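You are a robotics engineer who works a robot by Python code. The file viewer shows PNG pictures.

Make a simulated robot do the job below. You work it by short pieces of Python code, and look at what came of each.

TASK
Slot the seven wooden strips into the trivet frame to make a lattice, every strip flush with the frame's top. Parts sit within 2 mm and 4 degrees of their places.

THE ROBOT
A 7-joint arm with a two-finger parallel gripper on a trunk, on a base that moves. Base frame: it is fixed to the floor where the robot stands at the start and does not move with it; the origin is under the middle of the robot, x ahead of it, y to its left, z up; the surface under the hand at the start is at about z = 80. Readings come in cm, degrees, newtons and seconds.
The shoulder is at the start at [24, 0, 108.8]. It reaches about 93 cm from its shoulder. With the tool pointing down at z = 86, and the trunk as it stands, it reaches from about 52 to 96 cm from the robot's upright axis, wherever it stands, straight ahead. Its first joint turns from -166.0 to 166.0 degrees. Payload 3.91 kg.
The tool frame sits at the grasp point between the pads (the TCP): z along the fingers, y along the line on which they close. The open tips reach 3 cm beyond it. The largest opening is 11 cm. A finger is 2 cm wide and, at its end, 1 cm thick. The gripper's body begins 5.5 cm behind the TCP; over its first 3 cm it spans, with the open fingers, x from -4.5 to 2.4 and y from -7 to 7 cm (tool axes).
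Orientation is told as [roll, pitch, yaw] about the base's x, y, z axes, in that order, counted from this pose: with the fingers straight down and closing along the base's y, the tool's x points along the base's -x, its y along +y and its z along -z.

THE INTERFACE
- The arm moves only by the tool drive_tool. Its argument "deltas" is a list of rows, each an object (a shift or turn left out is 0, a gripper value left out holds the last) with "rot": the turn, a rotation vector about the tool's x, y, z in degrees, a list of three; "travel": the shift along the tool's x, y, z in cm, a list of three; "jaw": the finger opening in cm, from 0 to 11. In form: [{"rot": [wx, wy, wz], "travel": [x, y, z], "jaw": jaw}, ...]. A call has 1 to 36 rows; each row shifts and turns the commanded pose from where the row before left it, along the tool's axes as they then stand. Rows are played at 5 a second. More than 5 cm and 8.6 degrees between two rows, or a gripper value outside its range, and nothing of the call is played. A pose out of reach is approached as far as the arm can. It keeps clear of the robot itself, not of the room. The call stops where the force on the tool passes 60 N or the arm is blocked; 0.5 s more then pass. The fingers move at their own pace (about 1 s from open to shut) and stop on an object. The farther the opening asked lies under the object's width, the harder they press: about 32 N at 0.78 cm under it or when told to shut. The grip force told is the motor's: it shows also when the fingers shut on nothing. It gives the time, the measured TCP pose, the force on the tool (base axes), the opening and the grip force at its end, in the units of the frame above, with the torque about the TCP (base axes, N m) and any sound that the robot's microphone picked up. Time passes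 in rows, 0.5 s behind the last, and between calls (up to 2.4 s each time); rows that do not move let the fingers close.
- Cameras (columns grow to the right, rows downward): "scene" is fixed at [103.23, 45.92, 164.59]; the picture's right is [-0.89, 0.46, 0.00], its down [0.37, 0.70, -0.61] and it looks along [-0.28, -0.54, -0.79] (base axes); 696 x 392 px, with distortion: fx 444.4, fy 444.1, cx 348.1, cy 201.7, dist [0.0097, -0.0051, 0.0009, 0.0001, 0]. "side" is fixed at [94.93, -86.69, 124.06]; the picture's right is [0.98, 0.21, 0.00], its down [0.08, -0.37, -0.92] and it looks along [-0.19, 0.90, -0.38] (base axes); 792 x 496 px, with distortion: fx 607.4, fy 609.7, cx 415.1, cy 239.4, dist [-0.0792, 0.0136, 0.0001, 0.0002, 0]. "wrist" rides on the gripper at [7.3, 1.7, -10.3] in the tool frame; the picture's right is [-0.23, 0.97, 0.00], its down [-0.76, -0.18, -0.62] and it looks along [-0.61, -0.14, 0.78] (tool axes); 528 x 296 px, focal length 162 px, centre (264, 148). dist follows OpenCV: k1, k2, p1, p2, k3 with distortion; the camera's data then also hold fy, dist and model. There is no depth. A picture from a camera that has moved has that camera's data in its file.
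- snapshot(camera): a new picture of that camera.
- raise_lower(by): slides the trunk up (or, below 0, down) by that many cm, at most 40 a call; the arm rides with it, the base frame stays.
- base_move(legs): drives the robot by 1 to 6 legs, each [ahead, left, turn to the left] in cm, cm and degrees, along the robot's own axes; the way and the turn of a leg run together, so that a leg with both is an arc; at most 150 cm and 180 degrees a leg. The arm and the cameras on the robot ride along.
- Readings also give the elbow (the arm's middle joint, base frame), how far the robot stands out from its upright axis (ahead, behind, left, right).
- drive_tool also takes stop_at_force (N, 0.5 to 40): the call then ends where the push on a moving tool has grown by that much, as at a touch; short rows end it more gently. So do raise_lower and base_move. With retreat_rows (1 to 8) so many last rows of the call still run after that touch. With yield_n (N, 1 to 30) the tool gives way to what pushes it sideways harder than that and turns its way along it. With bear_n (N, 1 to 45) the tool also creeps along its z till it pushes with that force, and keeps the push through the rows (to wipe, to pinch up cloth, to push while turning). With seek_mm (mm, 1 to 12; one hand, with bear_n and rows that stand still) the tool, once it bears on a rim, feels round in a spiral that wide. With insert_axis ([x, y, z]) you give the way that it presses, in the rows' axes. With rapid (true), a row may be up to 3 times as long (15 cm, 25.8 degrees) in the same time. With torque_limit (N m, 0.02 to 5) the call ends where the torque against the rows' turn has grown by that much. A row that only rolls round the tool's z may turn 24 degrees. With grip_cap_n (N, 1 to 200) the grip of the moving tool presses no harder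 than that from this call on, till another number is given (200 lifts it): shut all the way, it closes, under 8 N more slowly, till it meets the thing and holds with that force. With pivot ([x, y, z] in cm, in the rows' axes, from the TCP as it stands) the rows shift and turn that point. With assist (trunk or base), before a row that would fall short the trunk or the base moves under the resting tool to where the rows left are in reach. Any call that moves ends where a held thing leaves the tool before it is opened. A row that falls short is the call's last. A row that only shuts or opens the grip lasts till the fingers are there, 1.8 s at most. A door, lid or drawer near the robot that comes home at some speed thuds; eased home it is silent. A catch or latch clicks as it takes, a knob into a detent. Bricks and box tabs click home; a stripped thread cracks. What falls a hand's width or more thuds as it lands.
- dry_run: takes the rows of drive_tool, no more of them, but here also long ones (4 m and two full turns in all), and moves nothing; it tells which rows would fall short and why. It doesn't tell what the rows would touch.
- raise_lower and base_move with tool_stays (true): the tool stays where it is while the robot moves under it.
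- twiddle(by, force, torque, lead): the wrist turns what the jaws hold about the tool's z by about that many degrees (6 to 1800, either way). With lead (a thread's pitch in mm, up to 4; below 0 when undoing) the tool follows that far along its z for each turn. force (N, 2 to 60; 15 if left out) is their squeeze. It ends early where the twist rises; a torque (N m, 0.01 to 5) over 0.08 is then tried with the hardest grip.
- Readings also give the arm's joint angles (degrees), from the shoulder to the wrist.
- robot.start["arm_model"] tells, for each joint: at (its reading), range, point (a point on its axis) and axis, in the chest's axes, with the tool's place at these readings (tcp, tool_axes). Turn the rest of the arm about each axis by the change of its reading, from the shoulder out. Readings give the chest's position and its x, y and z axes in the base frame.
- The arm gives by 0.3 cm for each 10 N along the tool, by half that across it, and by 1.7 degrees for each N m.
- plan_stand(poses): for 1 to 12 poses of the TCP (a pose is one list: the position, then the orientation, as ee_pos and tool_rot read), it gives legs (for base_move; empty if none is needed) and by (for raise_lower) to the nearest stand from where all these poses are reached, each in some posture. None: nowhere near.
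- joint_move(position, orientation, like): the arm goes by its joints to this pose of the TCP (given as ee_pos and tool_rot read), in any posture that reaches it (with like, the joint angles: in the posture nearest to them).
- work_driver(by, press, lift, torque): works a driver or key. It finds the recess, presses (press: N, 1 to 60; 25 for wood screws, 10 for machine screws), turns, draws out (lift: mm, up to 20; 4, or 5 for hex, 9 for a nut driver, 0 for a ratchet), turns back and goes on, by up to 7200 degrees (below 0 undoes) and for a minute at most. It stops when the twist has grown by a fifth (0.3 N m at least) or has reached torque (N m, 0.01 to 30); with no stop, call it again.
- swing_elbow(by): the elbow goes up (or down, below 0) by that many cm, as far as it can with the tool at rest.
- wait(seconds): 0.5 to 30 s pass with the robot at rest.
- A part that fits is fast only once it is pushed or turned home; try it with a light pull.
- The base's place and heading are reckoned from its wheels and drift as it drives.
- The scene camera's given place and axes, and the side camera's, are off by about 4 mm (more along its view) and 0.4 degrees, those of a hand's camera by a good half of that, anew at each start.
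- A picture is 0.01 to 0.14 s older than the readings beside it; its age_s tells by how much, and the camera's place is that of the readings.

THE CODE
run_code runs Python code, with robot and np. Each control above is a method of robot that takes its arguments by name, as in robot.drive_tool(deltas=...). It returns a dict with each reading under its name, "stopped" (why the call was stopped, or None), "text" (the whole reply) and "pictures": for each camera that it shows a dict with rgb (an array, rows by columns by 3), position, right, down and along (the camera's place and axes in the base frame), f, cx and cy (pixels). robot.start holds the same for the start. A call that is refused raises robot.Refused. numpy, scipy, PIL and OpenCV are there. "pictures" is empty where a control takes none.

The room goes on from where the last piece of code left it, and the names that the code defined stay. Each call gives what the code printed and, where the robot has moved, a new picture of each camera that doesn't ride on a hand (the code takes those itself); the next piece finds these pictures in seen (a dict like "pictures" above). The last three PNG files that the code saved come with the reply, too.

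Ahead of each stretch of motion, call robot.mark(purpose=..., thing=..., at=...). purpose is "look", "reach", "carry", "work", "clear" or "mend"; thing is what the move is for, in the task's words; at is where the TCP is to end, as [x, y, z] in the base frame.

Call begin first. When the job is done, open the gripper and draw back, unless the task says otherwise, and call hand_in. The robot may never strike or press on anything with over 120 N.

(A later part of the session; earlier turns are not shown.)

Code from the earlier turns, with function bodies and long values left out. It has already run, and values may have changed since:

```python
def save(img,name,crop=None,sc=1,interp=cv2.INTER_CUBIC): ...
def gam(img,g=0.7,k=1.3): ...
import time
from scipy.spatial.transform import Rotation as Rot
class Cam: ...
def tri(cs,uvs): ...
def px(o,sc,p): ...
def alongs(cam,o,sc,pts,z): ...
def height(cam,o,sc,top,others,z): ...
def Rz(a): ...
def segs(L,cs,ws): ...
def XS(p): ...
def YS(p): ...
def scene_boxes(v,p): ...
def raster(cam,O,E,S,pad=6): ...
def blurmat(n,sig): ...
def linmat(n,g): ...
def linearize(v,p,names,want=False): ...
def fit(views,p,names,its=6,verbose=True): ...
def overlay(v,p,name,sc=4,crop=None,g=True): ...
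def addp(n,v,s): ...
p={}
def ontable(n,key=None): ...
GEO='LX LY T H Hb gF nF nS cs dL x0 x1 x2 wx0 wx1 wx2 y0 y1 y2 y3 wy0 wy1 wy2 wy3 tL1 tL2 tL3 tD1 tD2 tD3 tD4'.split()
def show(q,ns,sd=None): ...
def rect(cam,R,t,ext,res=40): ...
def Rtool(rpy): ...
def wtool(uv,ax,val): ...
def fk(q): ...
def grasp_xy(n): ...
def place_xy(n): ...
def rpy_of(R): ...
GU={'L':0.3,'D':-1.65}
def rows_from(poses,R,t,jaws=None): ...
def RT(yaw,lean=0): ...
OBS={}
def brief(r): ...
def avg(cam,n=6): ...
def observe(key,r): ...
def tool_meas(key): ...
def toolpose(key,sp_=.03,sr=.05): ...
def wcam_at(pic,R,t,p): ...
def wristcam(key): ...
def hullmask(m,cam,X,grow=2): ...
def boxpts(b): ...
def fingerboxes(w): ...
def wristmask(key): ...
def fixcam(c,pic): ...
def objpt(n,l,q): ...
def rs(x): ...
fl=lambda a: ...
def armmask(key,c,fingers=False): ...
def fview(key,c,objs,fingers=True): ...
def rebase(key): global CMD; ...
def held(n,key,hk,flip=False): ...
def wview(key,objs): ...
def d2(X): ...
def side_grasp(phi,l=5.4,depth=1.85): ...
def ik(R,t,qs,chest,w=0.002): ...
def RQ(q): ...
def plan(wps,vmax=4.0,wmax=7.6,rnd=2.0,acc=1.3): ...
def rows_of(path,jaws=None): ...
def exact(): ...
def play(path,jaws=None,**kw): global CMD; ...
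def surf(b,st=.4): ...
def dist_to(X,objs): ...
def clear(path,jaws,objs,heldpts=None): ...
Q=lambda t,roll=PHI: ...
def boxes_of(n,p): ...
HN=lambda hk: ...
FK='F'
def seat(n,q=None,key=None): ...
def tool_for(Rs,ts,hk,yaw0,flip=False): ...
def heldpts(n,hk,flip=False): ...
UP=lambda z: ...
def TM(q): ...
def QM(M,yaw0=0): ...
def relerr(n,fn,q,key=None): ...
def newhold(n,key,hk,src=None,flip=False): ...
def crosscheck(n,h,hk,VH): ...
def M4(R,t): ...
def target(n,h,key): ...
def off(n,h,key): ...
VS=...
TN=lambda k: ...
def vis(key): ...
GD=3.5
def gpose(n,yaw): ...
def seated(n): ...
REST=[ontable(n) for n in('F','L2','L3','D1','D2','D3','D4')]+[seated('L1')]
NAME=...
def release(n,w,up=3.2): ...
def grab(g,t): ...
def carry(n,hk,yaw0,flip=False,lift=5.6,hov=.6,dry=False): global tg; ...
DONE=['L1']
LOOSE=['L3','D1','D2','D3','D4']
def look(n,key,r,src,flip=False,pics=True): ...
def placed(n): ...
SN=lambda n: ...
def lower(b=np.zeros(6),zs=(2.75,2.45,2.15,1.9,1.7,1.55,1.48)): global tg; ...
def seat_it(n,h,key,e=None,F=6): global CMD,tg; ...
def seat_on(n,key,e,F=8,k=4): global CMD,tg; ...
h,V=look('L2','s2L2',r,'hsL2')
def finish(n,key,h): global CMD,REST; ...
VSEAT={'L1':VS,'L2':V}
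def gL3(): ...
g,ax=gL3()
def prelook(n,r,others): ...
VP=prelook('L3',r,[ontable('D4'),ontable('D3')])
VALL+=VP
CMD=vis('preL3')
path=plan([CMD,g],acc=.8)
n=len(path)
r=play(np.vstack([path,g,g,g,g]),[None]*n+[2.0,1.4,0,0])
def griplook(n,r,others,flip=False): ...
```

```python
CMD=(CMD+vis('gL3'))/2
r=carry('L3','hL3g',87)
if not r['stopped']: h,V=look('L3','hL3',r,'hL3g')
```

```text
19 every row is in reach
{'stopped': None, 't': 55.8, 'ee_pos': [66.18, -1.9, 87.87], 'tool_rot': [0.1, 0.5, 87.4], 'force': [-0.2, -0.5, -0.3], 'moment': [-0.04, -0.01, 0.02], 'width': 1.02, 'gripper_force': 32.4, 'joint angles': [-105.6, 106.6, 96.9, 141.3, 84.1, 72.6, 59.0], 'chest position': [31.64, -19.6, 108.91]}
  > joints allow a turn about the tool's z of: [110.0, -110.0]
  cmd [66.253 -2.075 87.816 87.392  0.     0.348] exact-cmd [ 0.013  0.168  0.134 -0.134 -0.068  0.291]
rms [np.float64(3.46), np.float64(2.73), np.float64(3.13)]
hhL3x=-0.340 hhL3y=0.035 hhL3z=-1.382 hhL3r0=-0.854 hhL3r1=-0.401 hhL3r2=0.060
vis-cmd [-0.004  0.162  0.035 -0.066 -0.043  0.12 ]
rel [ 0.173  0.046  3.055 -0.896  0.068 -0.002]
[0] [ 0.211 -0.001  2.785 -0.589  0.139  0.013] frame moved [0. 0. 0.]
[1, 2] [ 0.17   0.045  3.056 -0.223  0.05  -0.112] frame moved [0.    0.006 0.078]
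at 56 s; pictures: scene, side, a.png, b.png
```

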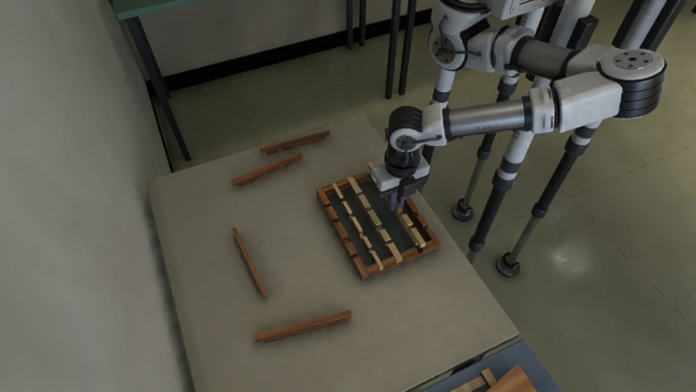

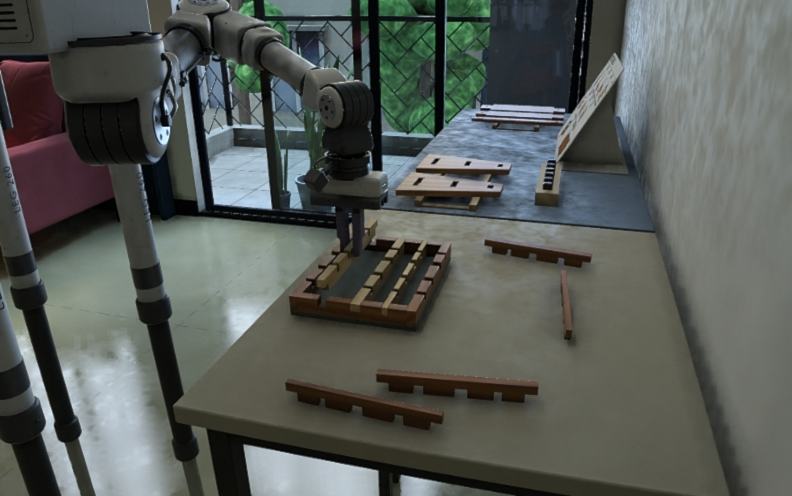

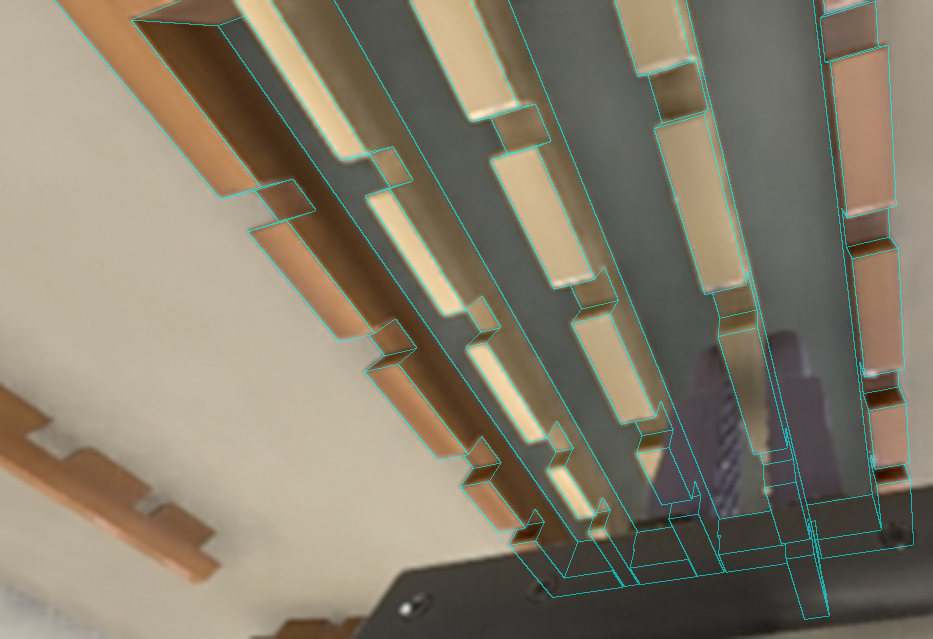

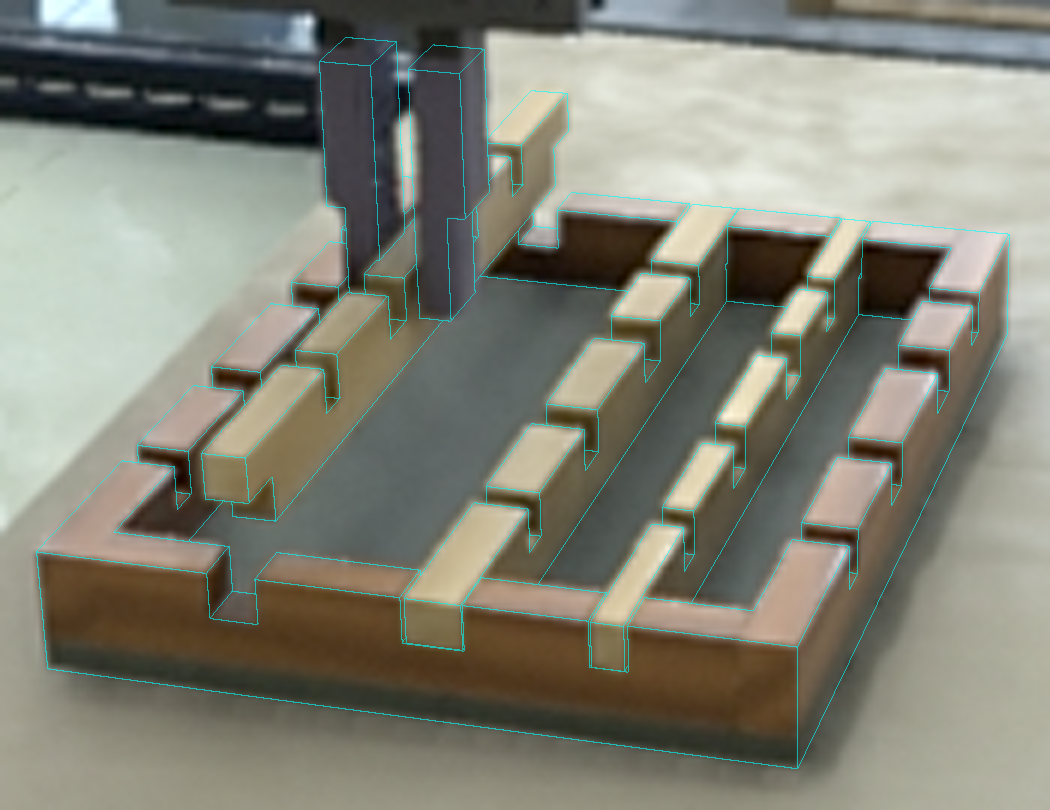

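```python
def corr(n,l=0,c=0,z=0,yaw=0,roll=0,pitch=0):
    R,_=seat(n); return -np.array([*(R@[l,c,z]),yaw,roll,pitch])
r=lower(corr('L3',.16,.02,.08,-.05),(2.8,2.6,2.3,2.0,1.75,1.55,1.45))
h,V=look('L3','mL3',r,'hhL3')
```

```text
{'stopped': None, 't': 57.4, 'ee_pos': [66.23, -2.16, 86.47], 'tool_rot': [-0.1, 0.7, 87.3], 'force': [0.0, -0.1, -0.7], 'moment': [0.0, 0.0, 0.02], 'width': 1.02, 'gripper_force': 32.2, 'joint angles': [-104.7, 105.6, 99.5, 141.5, 86.8, 71.6, 57.8], 'chest position': [31.64, -19.6, 108.91]}
  > joints allow a turn about the tool's z of: [110.0, -220.0]
  cmd [66.266 -2.236 86.227 87.442  0.     0.348] exact-cmd [ 0.004  0.15   0.207 -0.244  0.008  0.331]
rms [np.float64(3.43), np.float64(2.73), np.float64(3.09)]
hmL3x=-0.345 hmL3y=0.032 hmL3z=-1.397 hmL3r0=-0.816 hmL3r1=-0.474 hmL3r2=0.041
vis-cmd [-0.026  0.077  0.211 -0.139 -0.09   0.167]
rel [-0.08   0.039  1.626 -0.906  0.042 -0.044]
[0] [-0.036 -0.002  1.425 -0.779  0.502 -0.079] frame moved [0. 0. 0.]
[1, 2] [-0.085  0.056  1.614 -0.121 -0.021 -0.22 ] frame moved [-0.     0.006  0.087]
at 57 s; pictures: scene, side, a.png, b.png
```

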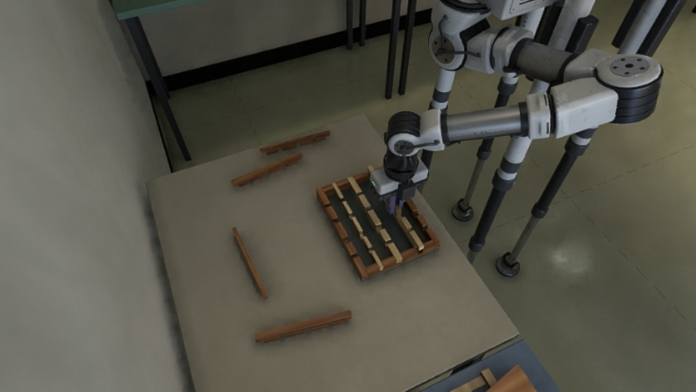

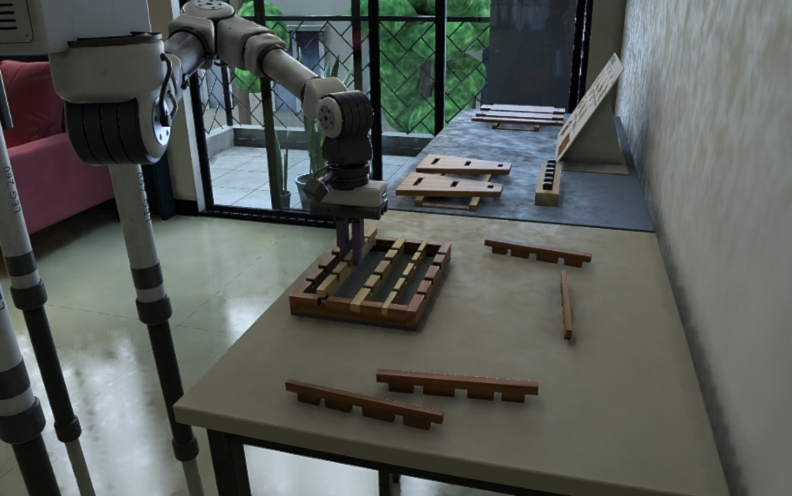

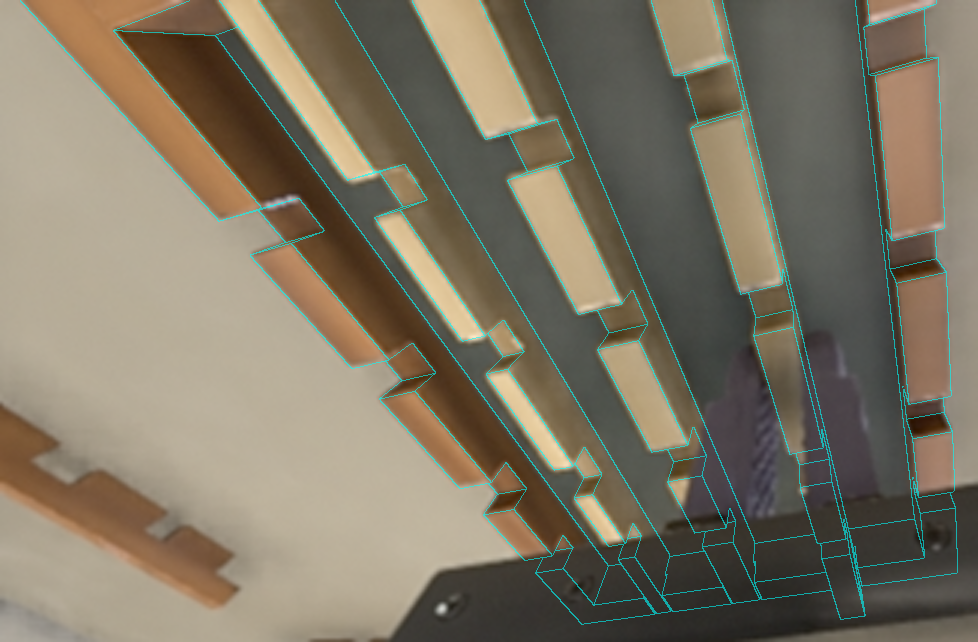

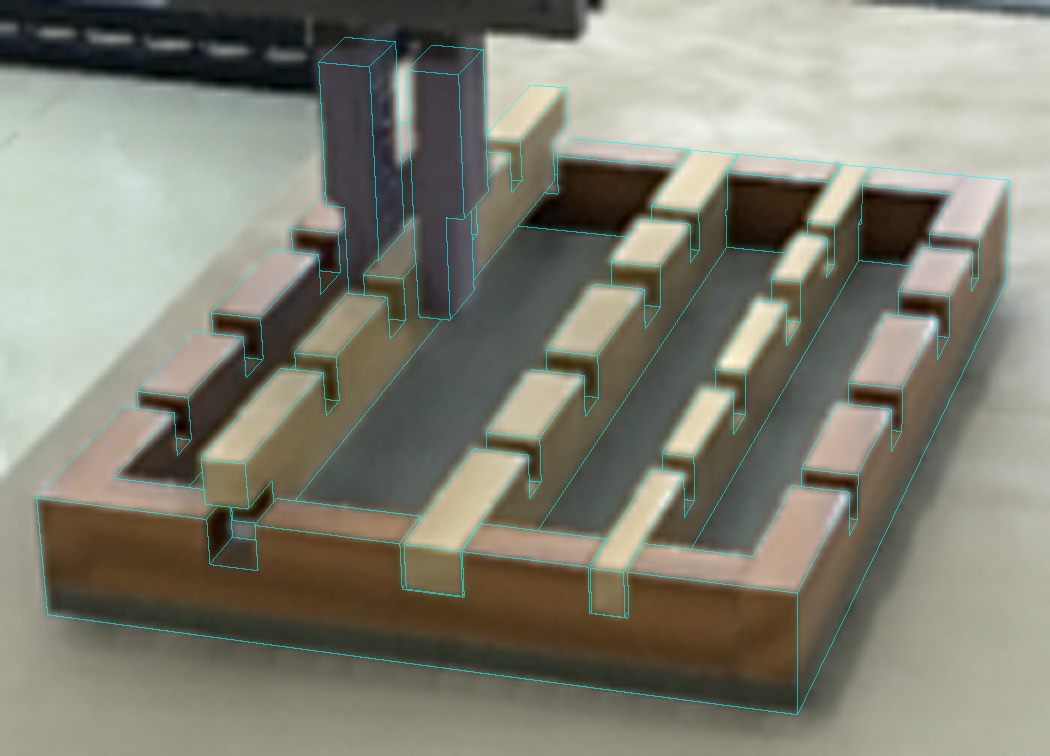

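```python
r=seat_it('L3',h,'mL3',np.array([-.062,.012,1.62,0,0,-.04]),F=7)
h,V=look('L3','sL3',r,'hmL3')
save(gam(OBS['sL3']['side']['rgb']),'c.png',(280,200,460,340),8)
```

```text
{'stopped': "stopped in row 11: the force on the tool changed by as much as was asked; the commanded pose now lies on the row's line, as far along as the tool got", 't': 60.3, 'ee_pos': [66.23, -2.18, 85.01], 'tool_rot': [0.0, 0.6, 87.3], 'force': [-0.3, 1.3, 0.4], 'moment': [0.03, 0.0, -0.02], 'width': 1.01, 'gripper_force': 31.9, 'joint angles': [-103.8, 104.5, 102.5, 141.2, 89.7, 70.6, 57.0], 'chest position': [31.63, -19.6, 108.91]}
  > joints allow a turn about the tool's z of: [110.0, -220.0]
  > stopped in row 11: the force on the tool changed by as much as was asked; the commanded pose now lies on the row's line, as far along as the tool got
  cmd [66.255 -2.098 84.417 87.343 -0.09   0.515] exact-cmd [-0.099  0.031  0.376 -0.027  0.096  0.081]
rms [np.float64(3.81), np.float64(2.71), np.float64(2.96)]
hsL3x=-0.349 hsL3y=0.023 hsL3z=-1.392 hsL3r0=-0.063 hsL3r1=-0.523 hsL3r2=0.007
vis-cmd [ 0.072 -0.046  0.007  0.043 -0.055 -0.094]
rel [-0.038  0.046 -0.005 -0.111 -0.02  -0.026]
[0] [ 0.002  0.03  -0.216 -0.296  1.679 -0.09 ] frame moved [0. 0. 0.]
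[1, 2] [-0.043  0.053 -0.008  0.152 -0.077 -0.158] frame moved [-0.     0.005  0.083]
at 60 s; pictures: scene, side, a.png, b.png, c.png
```

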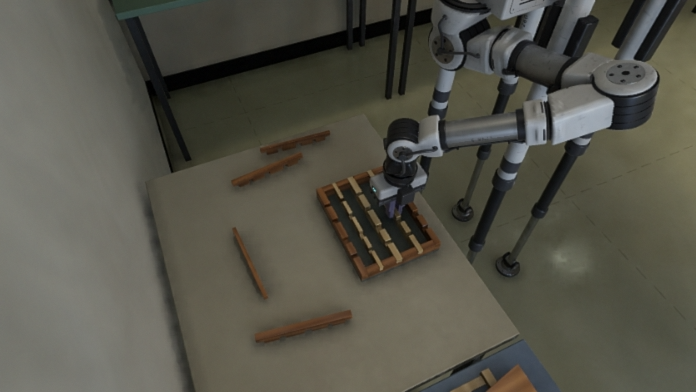

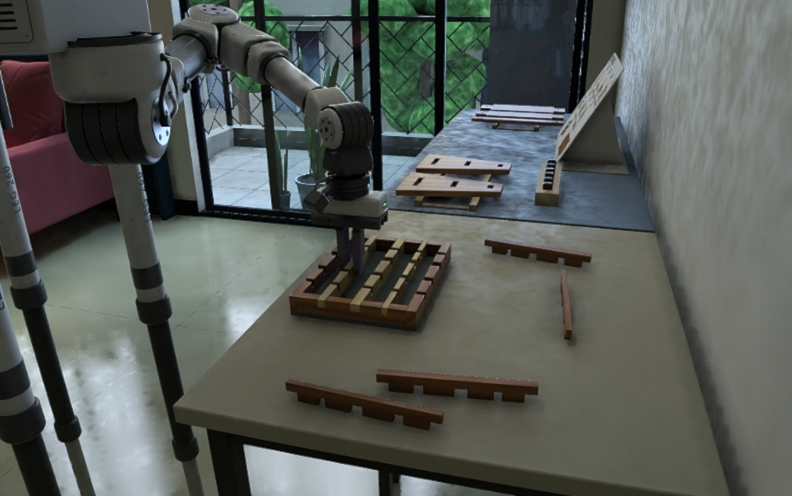

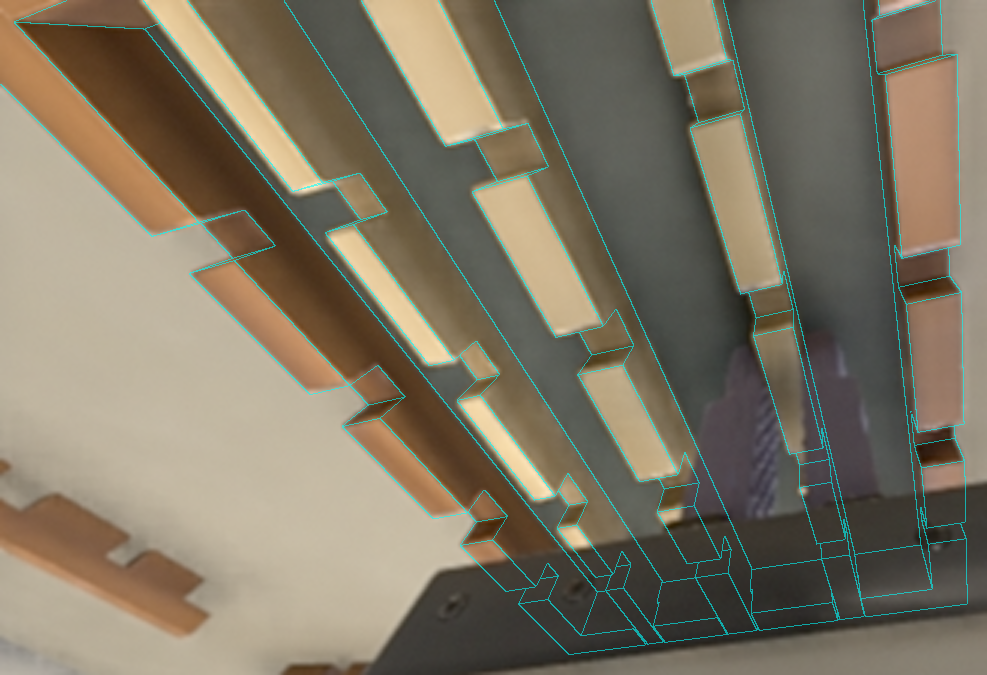

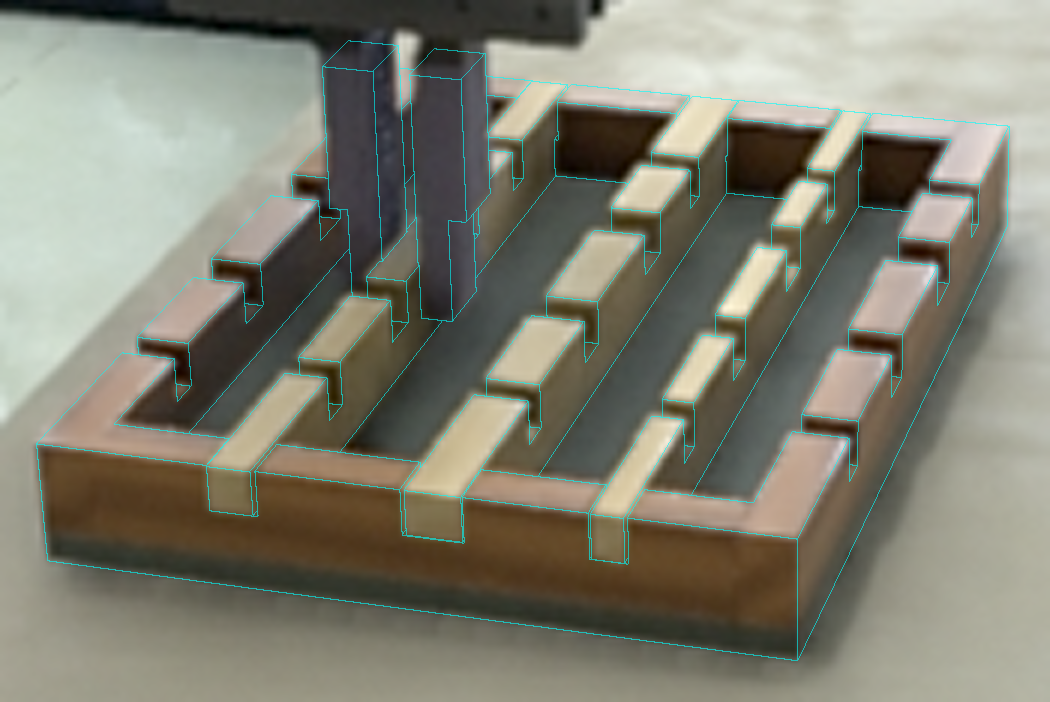

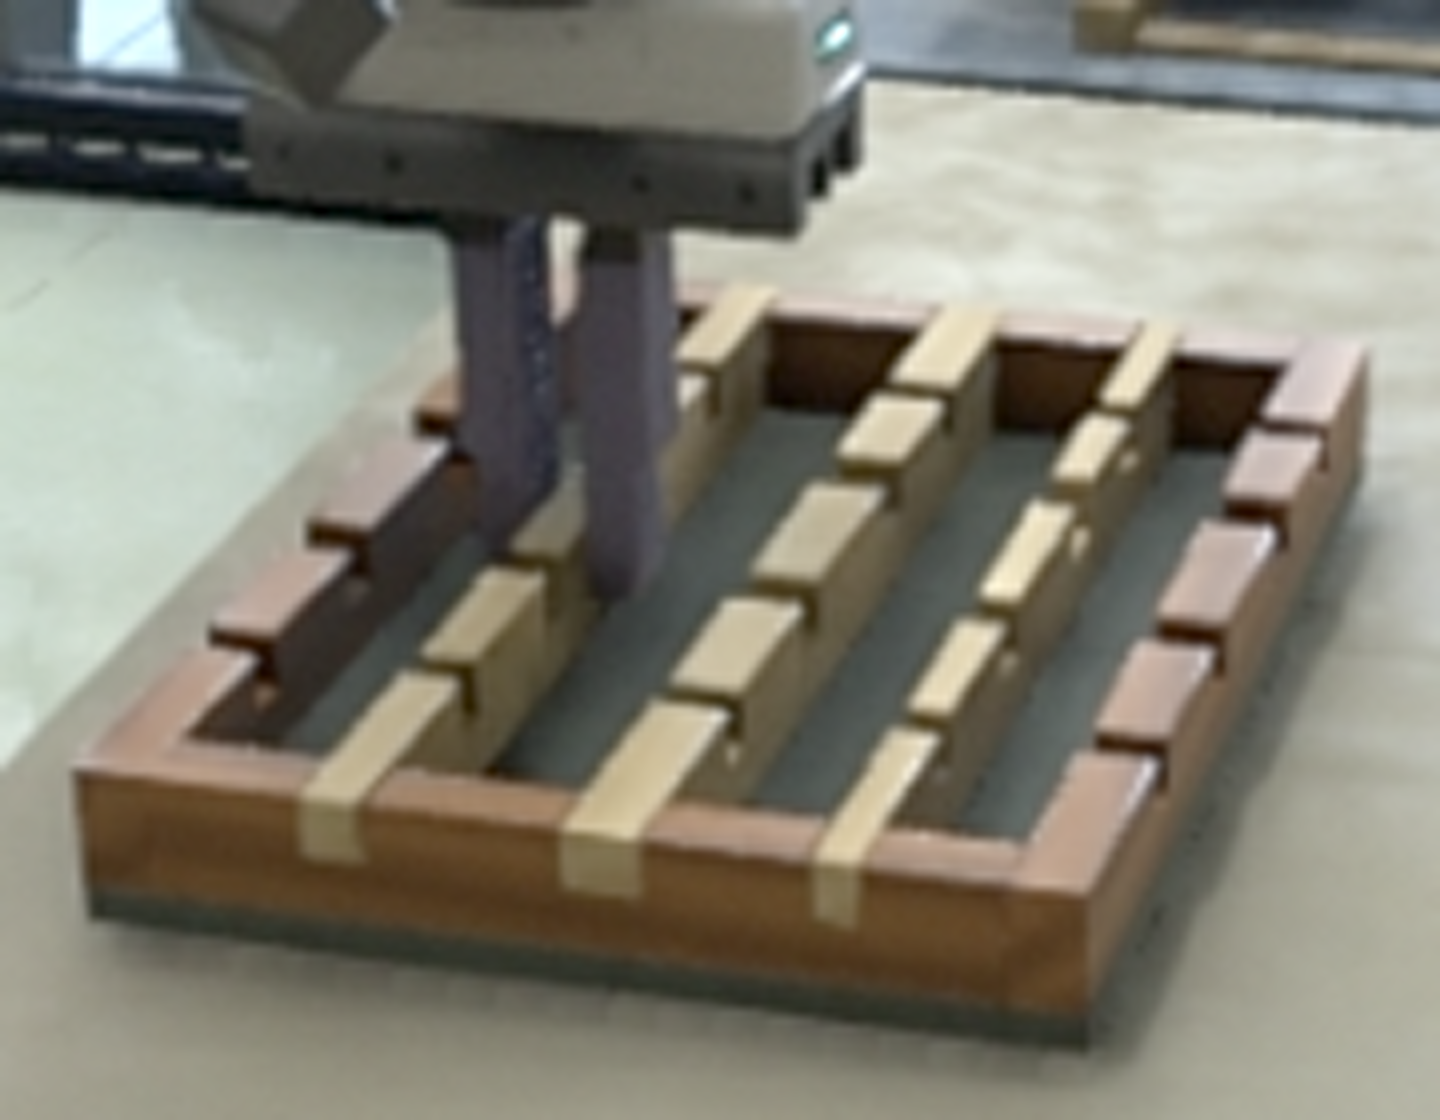

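```python
VSEAT['L3']=V
VALL2=VALL+VSEAT['L2']+V+[fview('preL3',c,[ontable('F'),placed('L1'),placed('L2')],False) for c in('scene','side')]
def used(views):
    class T(dict):
        def __getitem__(s_,k): U.add(k); return dict.__getitem__(s_,k)
    U=set(); q=T(p)
    for v in views: v['cam'](q); scene_boxes(v,q)
    return [n for n in p if n in U]
t0=time.time(); sd=fit(VALL2,p,used(VALL2),its=4,verbose=False); print(time.time()-t0)
show(p,[n for n in p if n in GEO or n[0] in'wFzHD']); show(p,SN('L1')+SN('L2'),sd); print(relerr('L3',h[1],p))
```

```text
37.67453384399414
LX=18.798 LY=24.796 T=1.402 H=2.354 Hb=1.011 cs=0.104 dL=-0.003 x0=-4.393 x1=0.603 x2=4.903 wx0=1.223 wx1=1.547 wx2=0.954 y0=-6.901 y1=-2.193 y2=3.414 y3=7.630 wy0=0.900 wy1=1.199 wy2=1.512 wy3=0.915 tL1=1.408 tL2=0.825 tL3=1.123 tD1=0.789 tD2=1.062 tD3=1.376 tD4=0.783 z0=80.074 Fx=70.618 Fy=-2.627 Fa=-2.624 D1x=77.015 D1y=-33.578 D1a=173.259 D2x=86.827 D2y=-28.010 D2a=3.584 D3x=95.204 D3y=13.059 D3a=167.675 D4x=99.812 D4y=-5.223 D4a=91.203 gF=-0.000 nF=0.030 nS=0.022 wr0=0.112 wt0=0.077 wr1=0.045 wt1=0.109 wr2=-0.023 wt2=-0.362 wf=0.113 F1x=70.625 F1y=-2.631 F1a=-2.618 Hp=0.834
sL1_l=-0.032(0.003) sL1_c=-0.020(0.004) sL1_z=-0.006(0.003) sL1_a=0.125(0.014) sL1_p=0.021(0.018) sL2_l=0.014(0.004) sL2_c=-0.005(0.003) sL2_z=-0.000(0.003) sL2_a=0.122(0.014) sL2_p=0.046(0.020)
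[-0.038  0.052 -0.007 -0.184 -0.014 -0.016]
at 60 s; pictures: none, as the robot has not moved
```

```python
finish('L3','sL3',h)
a=CMD+[.055,.035,.02,0,0,0]
robot.mark(purpose='clear',thing=NAME['L3'],at=fl((a+UP(3.2))[:3]))
path=np.vstack([a,a,plan([a,a+UP(3.2)],acc=1.0)])
r=play(path,[None,2.5]+[None]*len(path))
def reach(n,yaw,w):
    global g
    g=gpose(n,yaw)
    path=plan([CMD,CMD+(g-CMD)*.12+UP(2.2),g+UP(6),g+UP(3.2)],rnd=1.6,acc=1.1)
    d=robot.dry_run(deltas=rows_of(np.vstack([path,g])))['text']; print(len(path),d); assert d.startswith('every')
    robot.mark(purpose='reach',thing=NAME[n],at=fl(g[:3]))
    return play(path,[None,None,w]+[None]*len(path))
GU['D']=-1.8
if not r['stopped']:
    r=reach('D4',p['D4a'],2.9)
    VP=prelook('D4',r,[ontable('D3'),ontable('F')]+[placed(m) for m in DONE])
    VL=[fview('preD4',c,[ontable('F')]+[placed(m) for m in DONE],False) for c in('scene','side')]
    q=dict(p); ns=SN('L1')+SN('L2')+SN('L3')+['Fx','Fy','Fa']; fit(VL,q,ns,its=5,verbose=False); show(q,ns)
    for k in SN('L3'): p[k]=q[k]
```

```text
{'stopped': None, 't': 62.1, 'ee_pos': [66.16, -2.2, 88.1], 'tool_rot': [0.0, 0.6, 87.3], 'force': [0.1, -0.8, -0.2], 'moment': [0.01, -0.03, -0.02], 'width': 2.51, 'gripper_force': 0.1, 'joint angles': [-105.3, 106.8, 96.8, 141.5, 83.9, 72.4, 58.5], 'chest position': [31.64, -19.6, 108.91]}
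  > joints allow a turn about the tool's z of: [110.0, -100.0]
  cmd [66.26  -2.064 88.029 87.392 -0.103  0.576] exact-cmd [ 0.017 -0.048  0.07  -0.051  0.035 -0.004]
13 every row is in reach
{'stopped': None, 't': 65.2, 'ee_pos': [99.69, -6.95, 86.69], 'tool_rot': [0.3, 0.1, 91.1], 'force': [-0.3, 0.4, 0.2], 'moment': [0.0, -0.03, -0.03], 'width': 2.9, 'gripper_force': 0.0, 'joint angles': [-51.2, 98.3, 102.6, 80.2, 79.4, 79.4, 62.0], 'chest position': [31.63, -19.6, 108.92]}
  > joints allow a turn about the tool's z of: [110.0, -240.0]
  cmd [99.85  -7.023 86.774 91.203  0.     0.   ] exact-cmd [-0.12   0.06  -0.185 -0.136  0.182 -0.034]
vis-cmd [-0.077  0.095 -0.192 -0.429  0.096 -0.096] [np.float64(2.97), np.float64(1.52), np.float64(3.13)]
strip refit [-0.009  0.008  0.095]
sL1_l=-0.010 sL1_c=-0.007 sL1_z=-0.020 sL1_a=-0.005 sL1_p=-0.078 sL2_l=0.008 sL2_c=0.006 sL2_z=-0.013 sL2_a=0.083 sL2_p=0.047 sL3_l=-0.030 sL3_c=0.003 sL3_z=-0.016 sL3_a=-0.153 sL3_p=-0.043 Fx=70.620 Fy=-2.622 Fa=-2.584
at 65 s; pictures: scene, side, a.png, b.png
```

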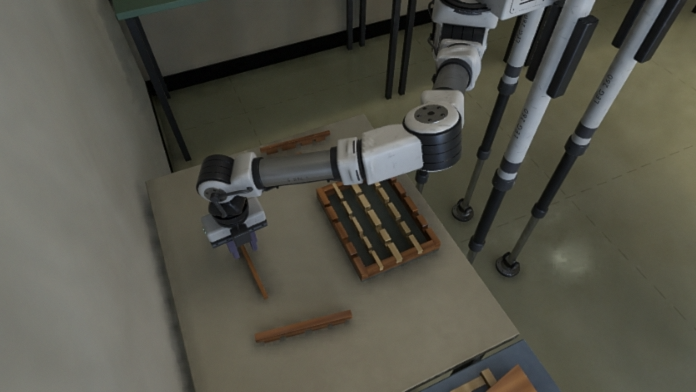

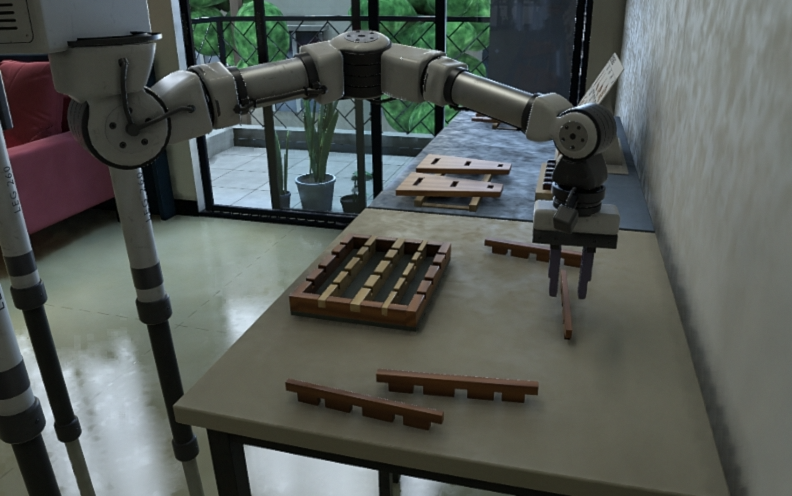

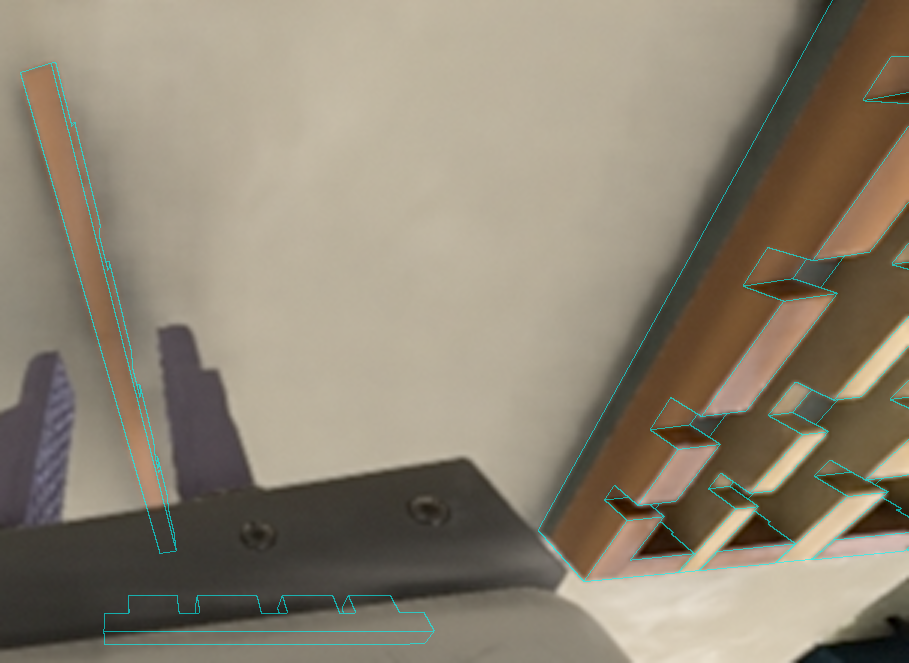

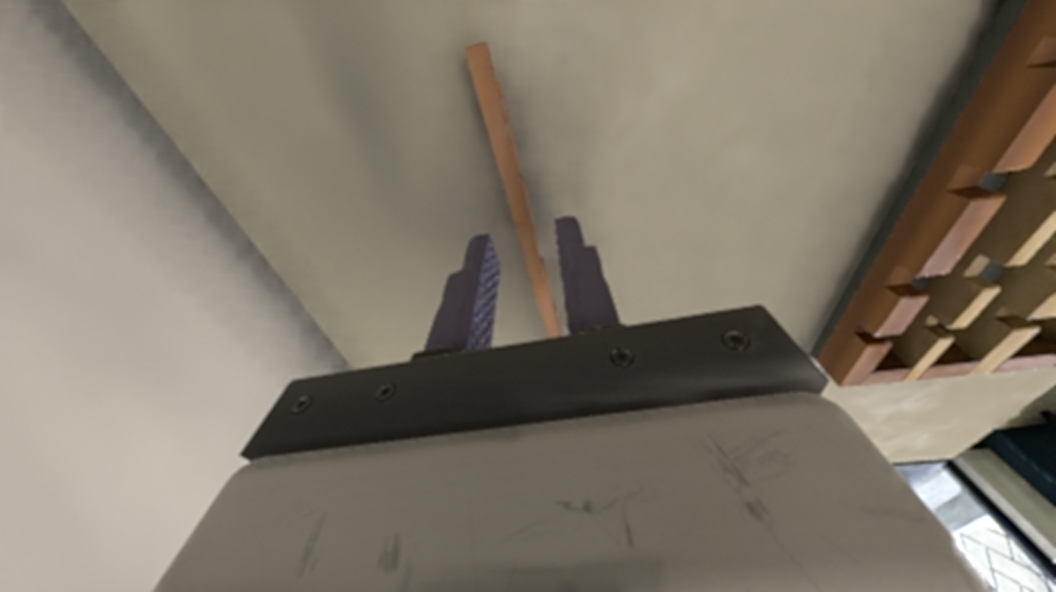

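```python
CMD=(CMD+vis('preD4'))/2
r=grab(g,.8)
VG=griplook('D4',r,[ontable('F')]+[placed(m) for m in DONE])
```

```text
{'stopped': None, 't': 67.7, 'ee_pos': [100.0, -7.34, 83.54], 'tool_rot': [0.4, -0.1, 91.3], 'force': [-0.3, -0.5, 1.0], 'moment': [0.02, 0.0, 0.02], 'width': 0.72, 'gripper_force': 31.8, 'joint angles': [-50.3, 95.9, 104.5, 79.3, 81.2, 77.2, 61.5], 'chest position': [31.64, -19.6, 108.91]}
  > mean force: [-0.08, -0.06, 0.06]
  > joints allow a turn about the tool's z of: [110.0, -250.0]
  cmd [99.85  -7.023 83.574 91.203  0.     0.   ] exact-cmd [ 0.053 -0.176 -0.02  -0.016  0.248  0.066]
hD4gx=1.965 hD4gy=-0.009 hD4gz=-1.169 hD4gr0=0.080 hD4gr1=0.516 hD4gr2=0.191
vis-cmd [ 0.092 -0.124 -0.072 -0.012  0.135 -0.036] [np.float64(2.76), np.float64(1.55), np.float64(2.85)]
at 68 s; pictures: scene, side, a.png
```

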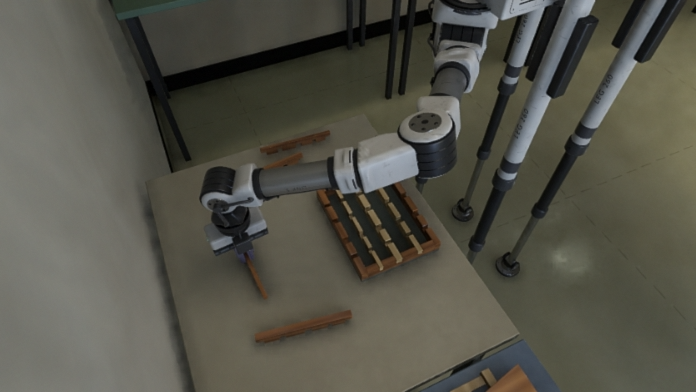

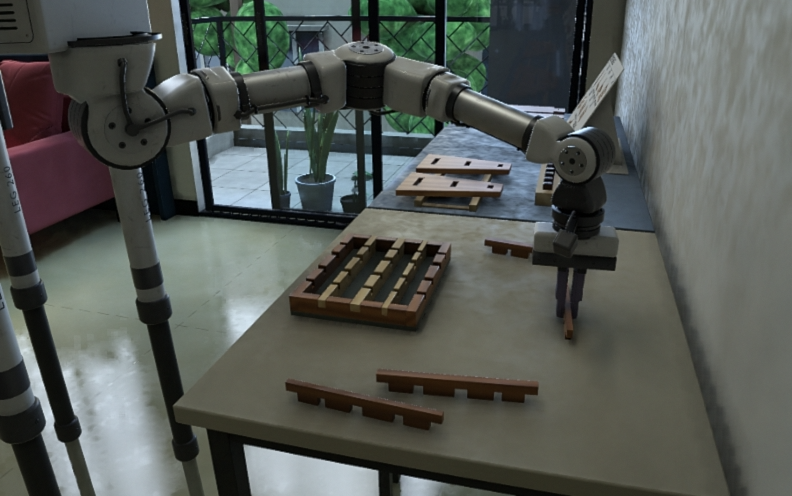

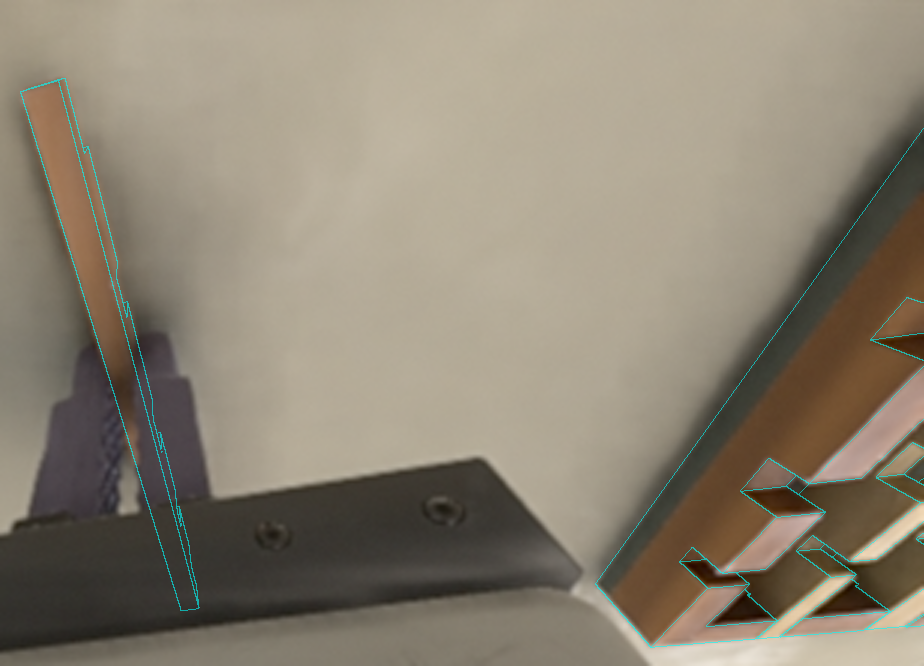

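```python
CMD=(CMD+vis('gD4'))/2; p['hD4gr1']=0.04; p['hD4gz']=p['z0']+p['H']-vis('gD4')[2]
r=carry('D4','hD4g',-2.6)
if not r['stopped']:
    h,V=look('D4','hD4',r,'hD4g'); overlay(V[1],p,'c.png',7)
```

```text
19 every row is in reach
{'stopped': None, 't': 71.9, 'ee_pos': [68.97, 4.89, 87.48], 'tool_rot': [0.1, 0.2, -2.6], 'force': [-0.1, 0.1, -0.3], 'moment': [-0.01, -0.02, 0.04], 'width': 0.72, 'gripper_force': 32.5, 'joint angles': [-106.1, 100.4, 96.2, 130.1, 86.0, 78.9, 159.6], 'chest position': [31.64, -19.6, 108.91]}
  > joints allow a turn about the tool's z of: [10.0, -280.0]
  cmd [69.003  5.085 87.465 -2.624  0.    -0.04 ] exact-cmd [-0.1   -0.229  0.16   0.002  0.107  0.21 ]
rms [np.float64(3.85), np.float64(2.64), np.float64(2.96)]
hhD4x=1.967 hhD4y=0.015 hhD4z=-1.022 hhD4r0=0.441 hhD4r1=0.013 hhD4r2=0.030
vis-cmd [-0.094 -0.192  0.1   -0.03   0.041  0.222]
rel [-0.087 -0.182  3.099  0.483  0.194 -0.001]
[0] [-0.083 -0.165  3.228  0.395  1.392 -0.149] frame moved [0. 0. 0.]
[1, 2] [-0.093 -0.146  3.085  0.002  0.138 -0.137] frame moved [ 0.001 -0.008  0.014]
at 72 s; pictures: scene, side, a.png, b.png, c.png
```

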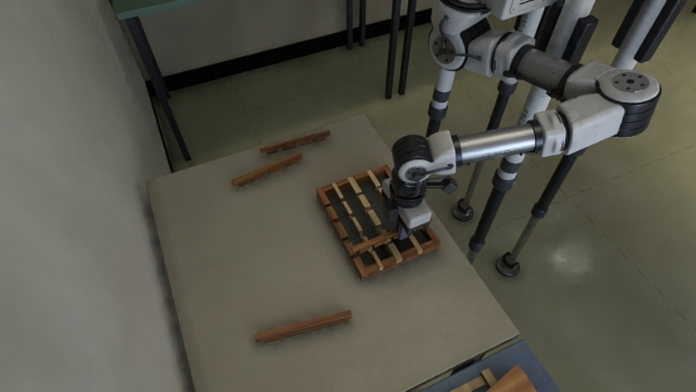

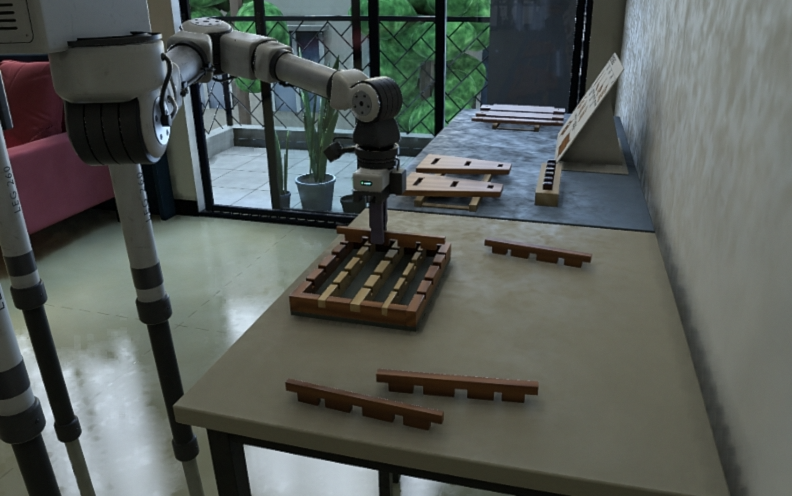

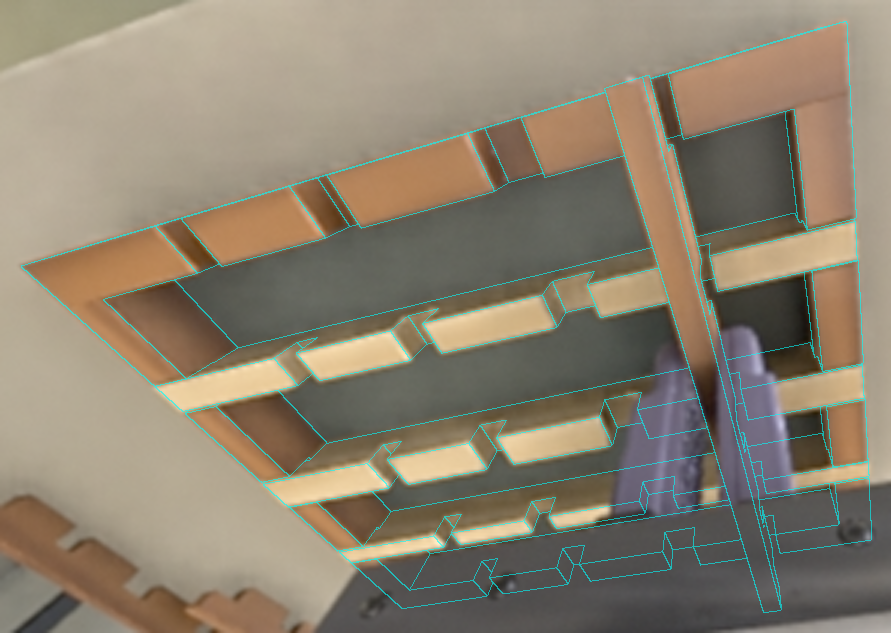

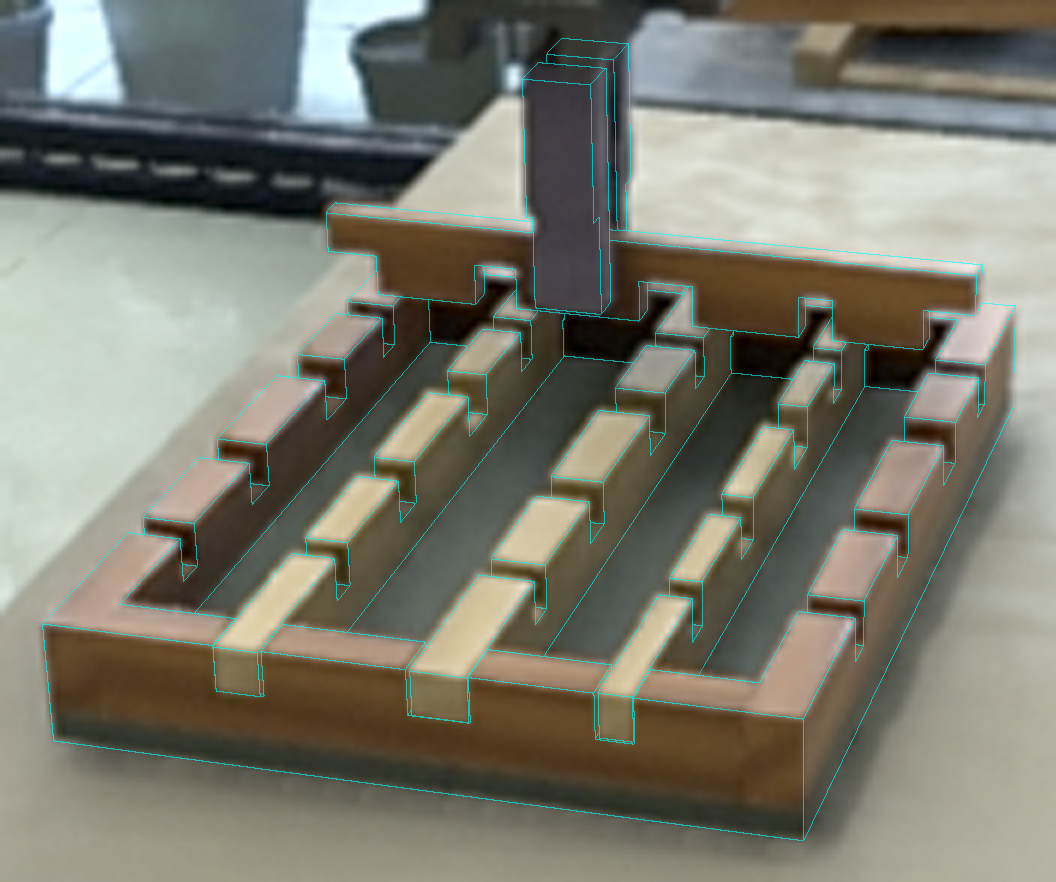

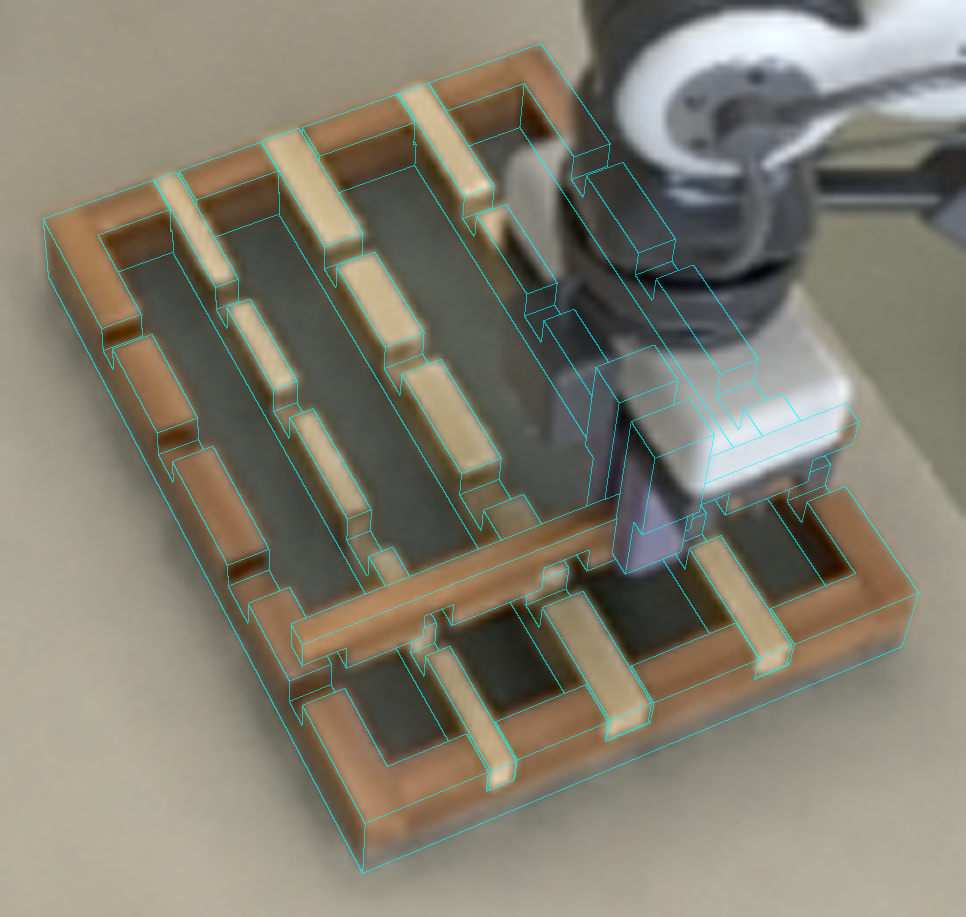

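```python
r=lower(corr('D4',-.065,-.115,.1,-.04,0,.12),(2.85,2.7,2.5,2.25,2.0,1.75,1.55,1.42))
h,V=look('D4','mD4',r,'hhD4')
```

```text
{'stopped': None, 't': 73.9, 'ee_pos': [68.98, 5.01, 85.86], 'tool_rot': [-0.1, -0.2, -2.5], 'force': [0.9, 0.5, -1.0], 'moment': [0.01, -0.02, 0.01], 'width': 0.72, 'gripper_force': 32.0, 'joint angles': [-105.9, 99.0, 98.5, 129.7, 88.4, 77.5, 159.6], 'chest position': [31.64, -19.6, 108.91]}
  > joints allow a turn about the tool's z of: [10.0, -330.0]
  cmd [69.074  5.197 85.831 -2.584  0.    -0.16 ] exact-cmd [-0.028 -0.298  0.019 -0.028 -0.199 -0.03 ]
rms [np.float64(3.69), np.float64(2.66), np.float64(2.91)]
hmD4x=1.951 hmD4y=0.013 hmD4z=-1.021 hmD4r0=0.379 hmD4r1=-0.069 hmD4r2=0.116
vis-cmd [-0.067 -0.114  0.027 -0.032 -0.134  0.125]
rel [-0.01   0.009  1.399  0.245 -0.104  0.124]
[0] [-0.022  0.001  1.534  0.278  0.051 -0.084] frame moved [0. 0. 0.]
[1, 2] [-0.005  0.063  1.378 -0.297 -0.193 -0.135] frame moved [-0.006 -0.009  0.046]
at 74 s; pictures: scene, side, a.png, b.png
```

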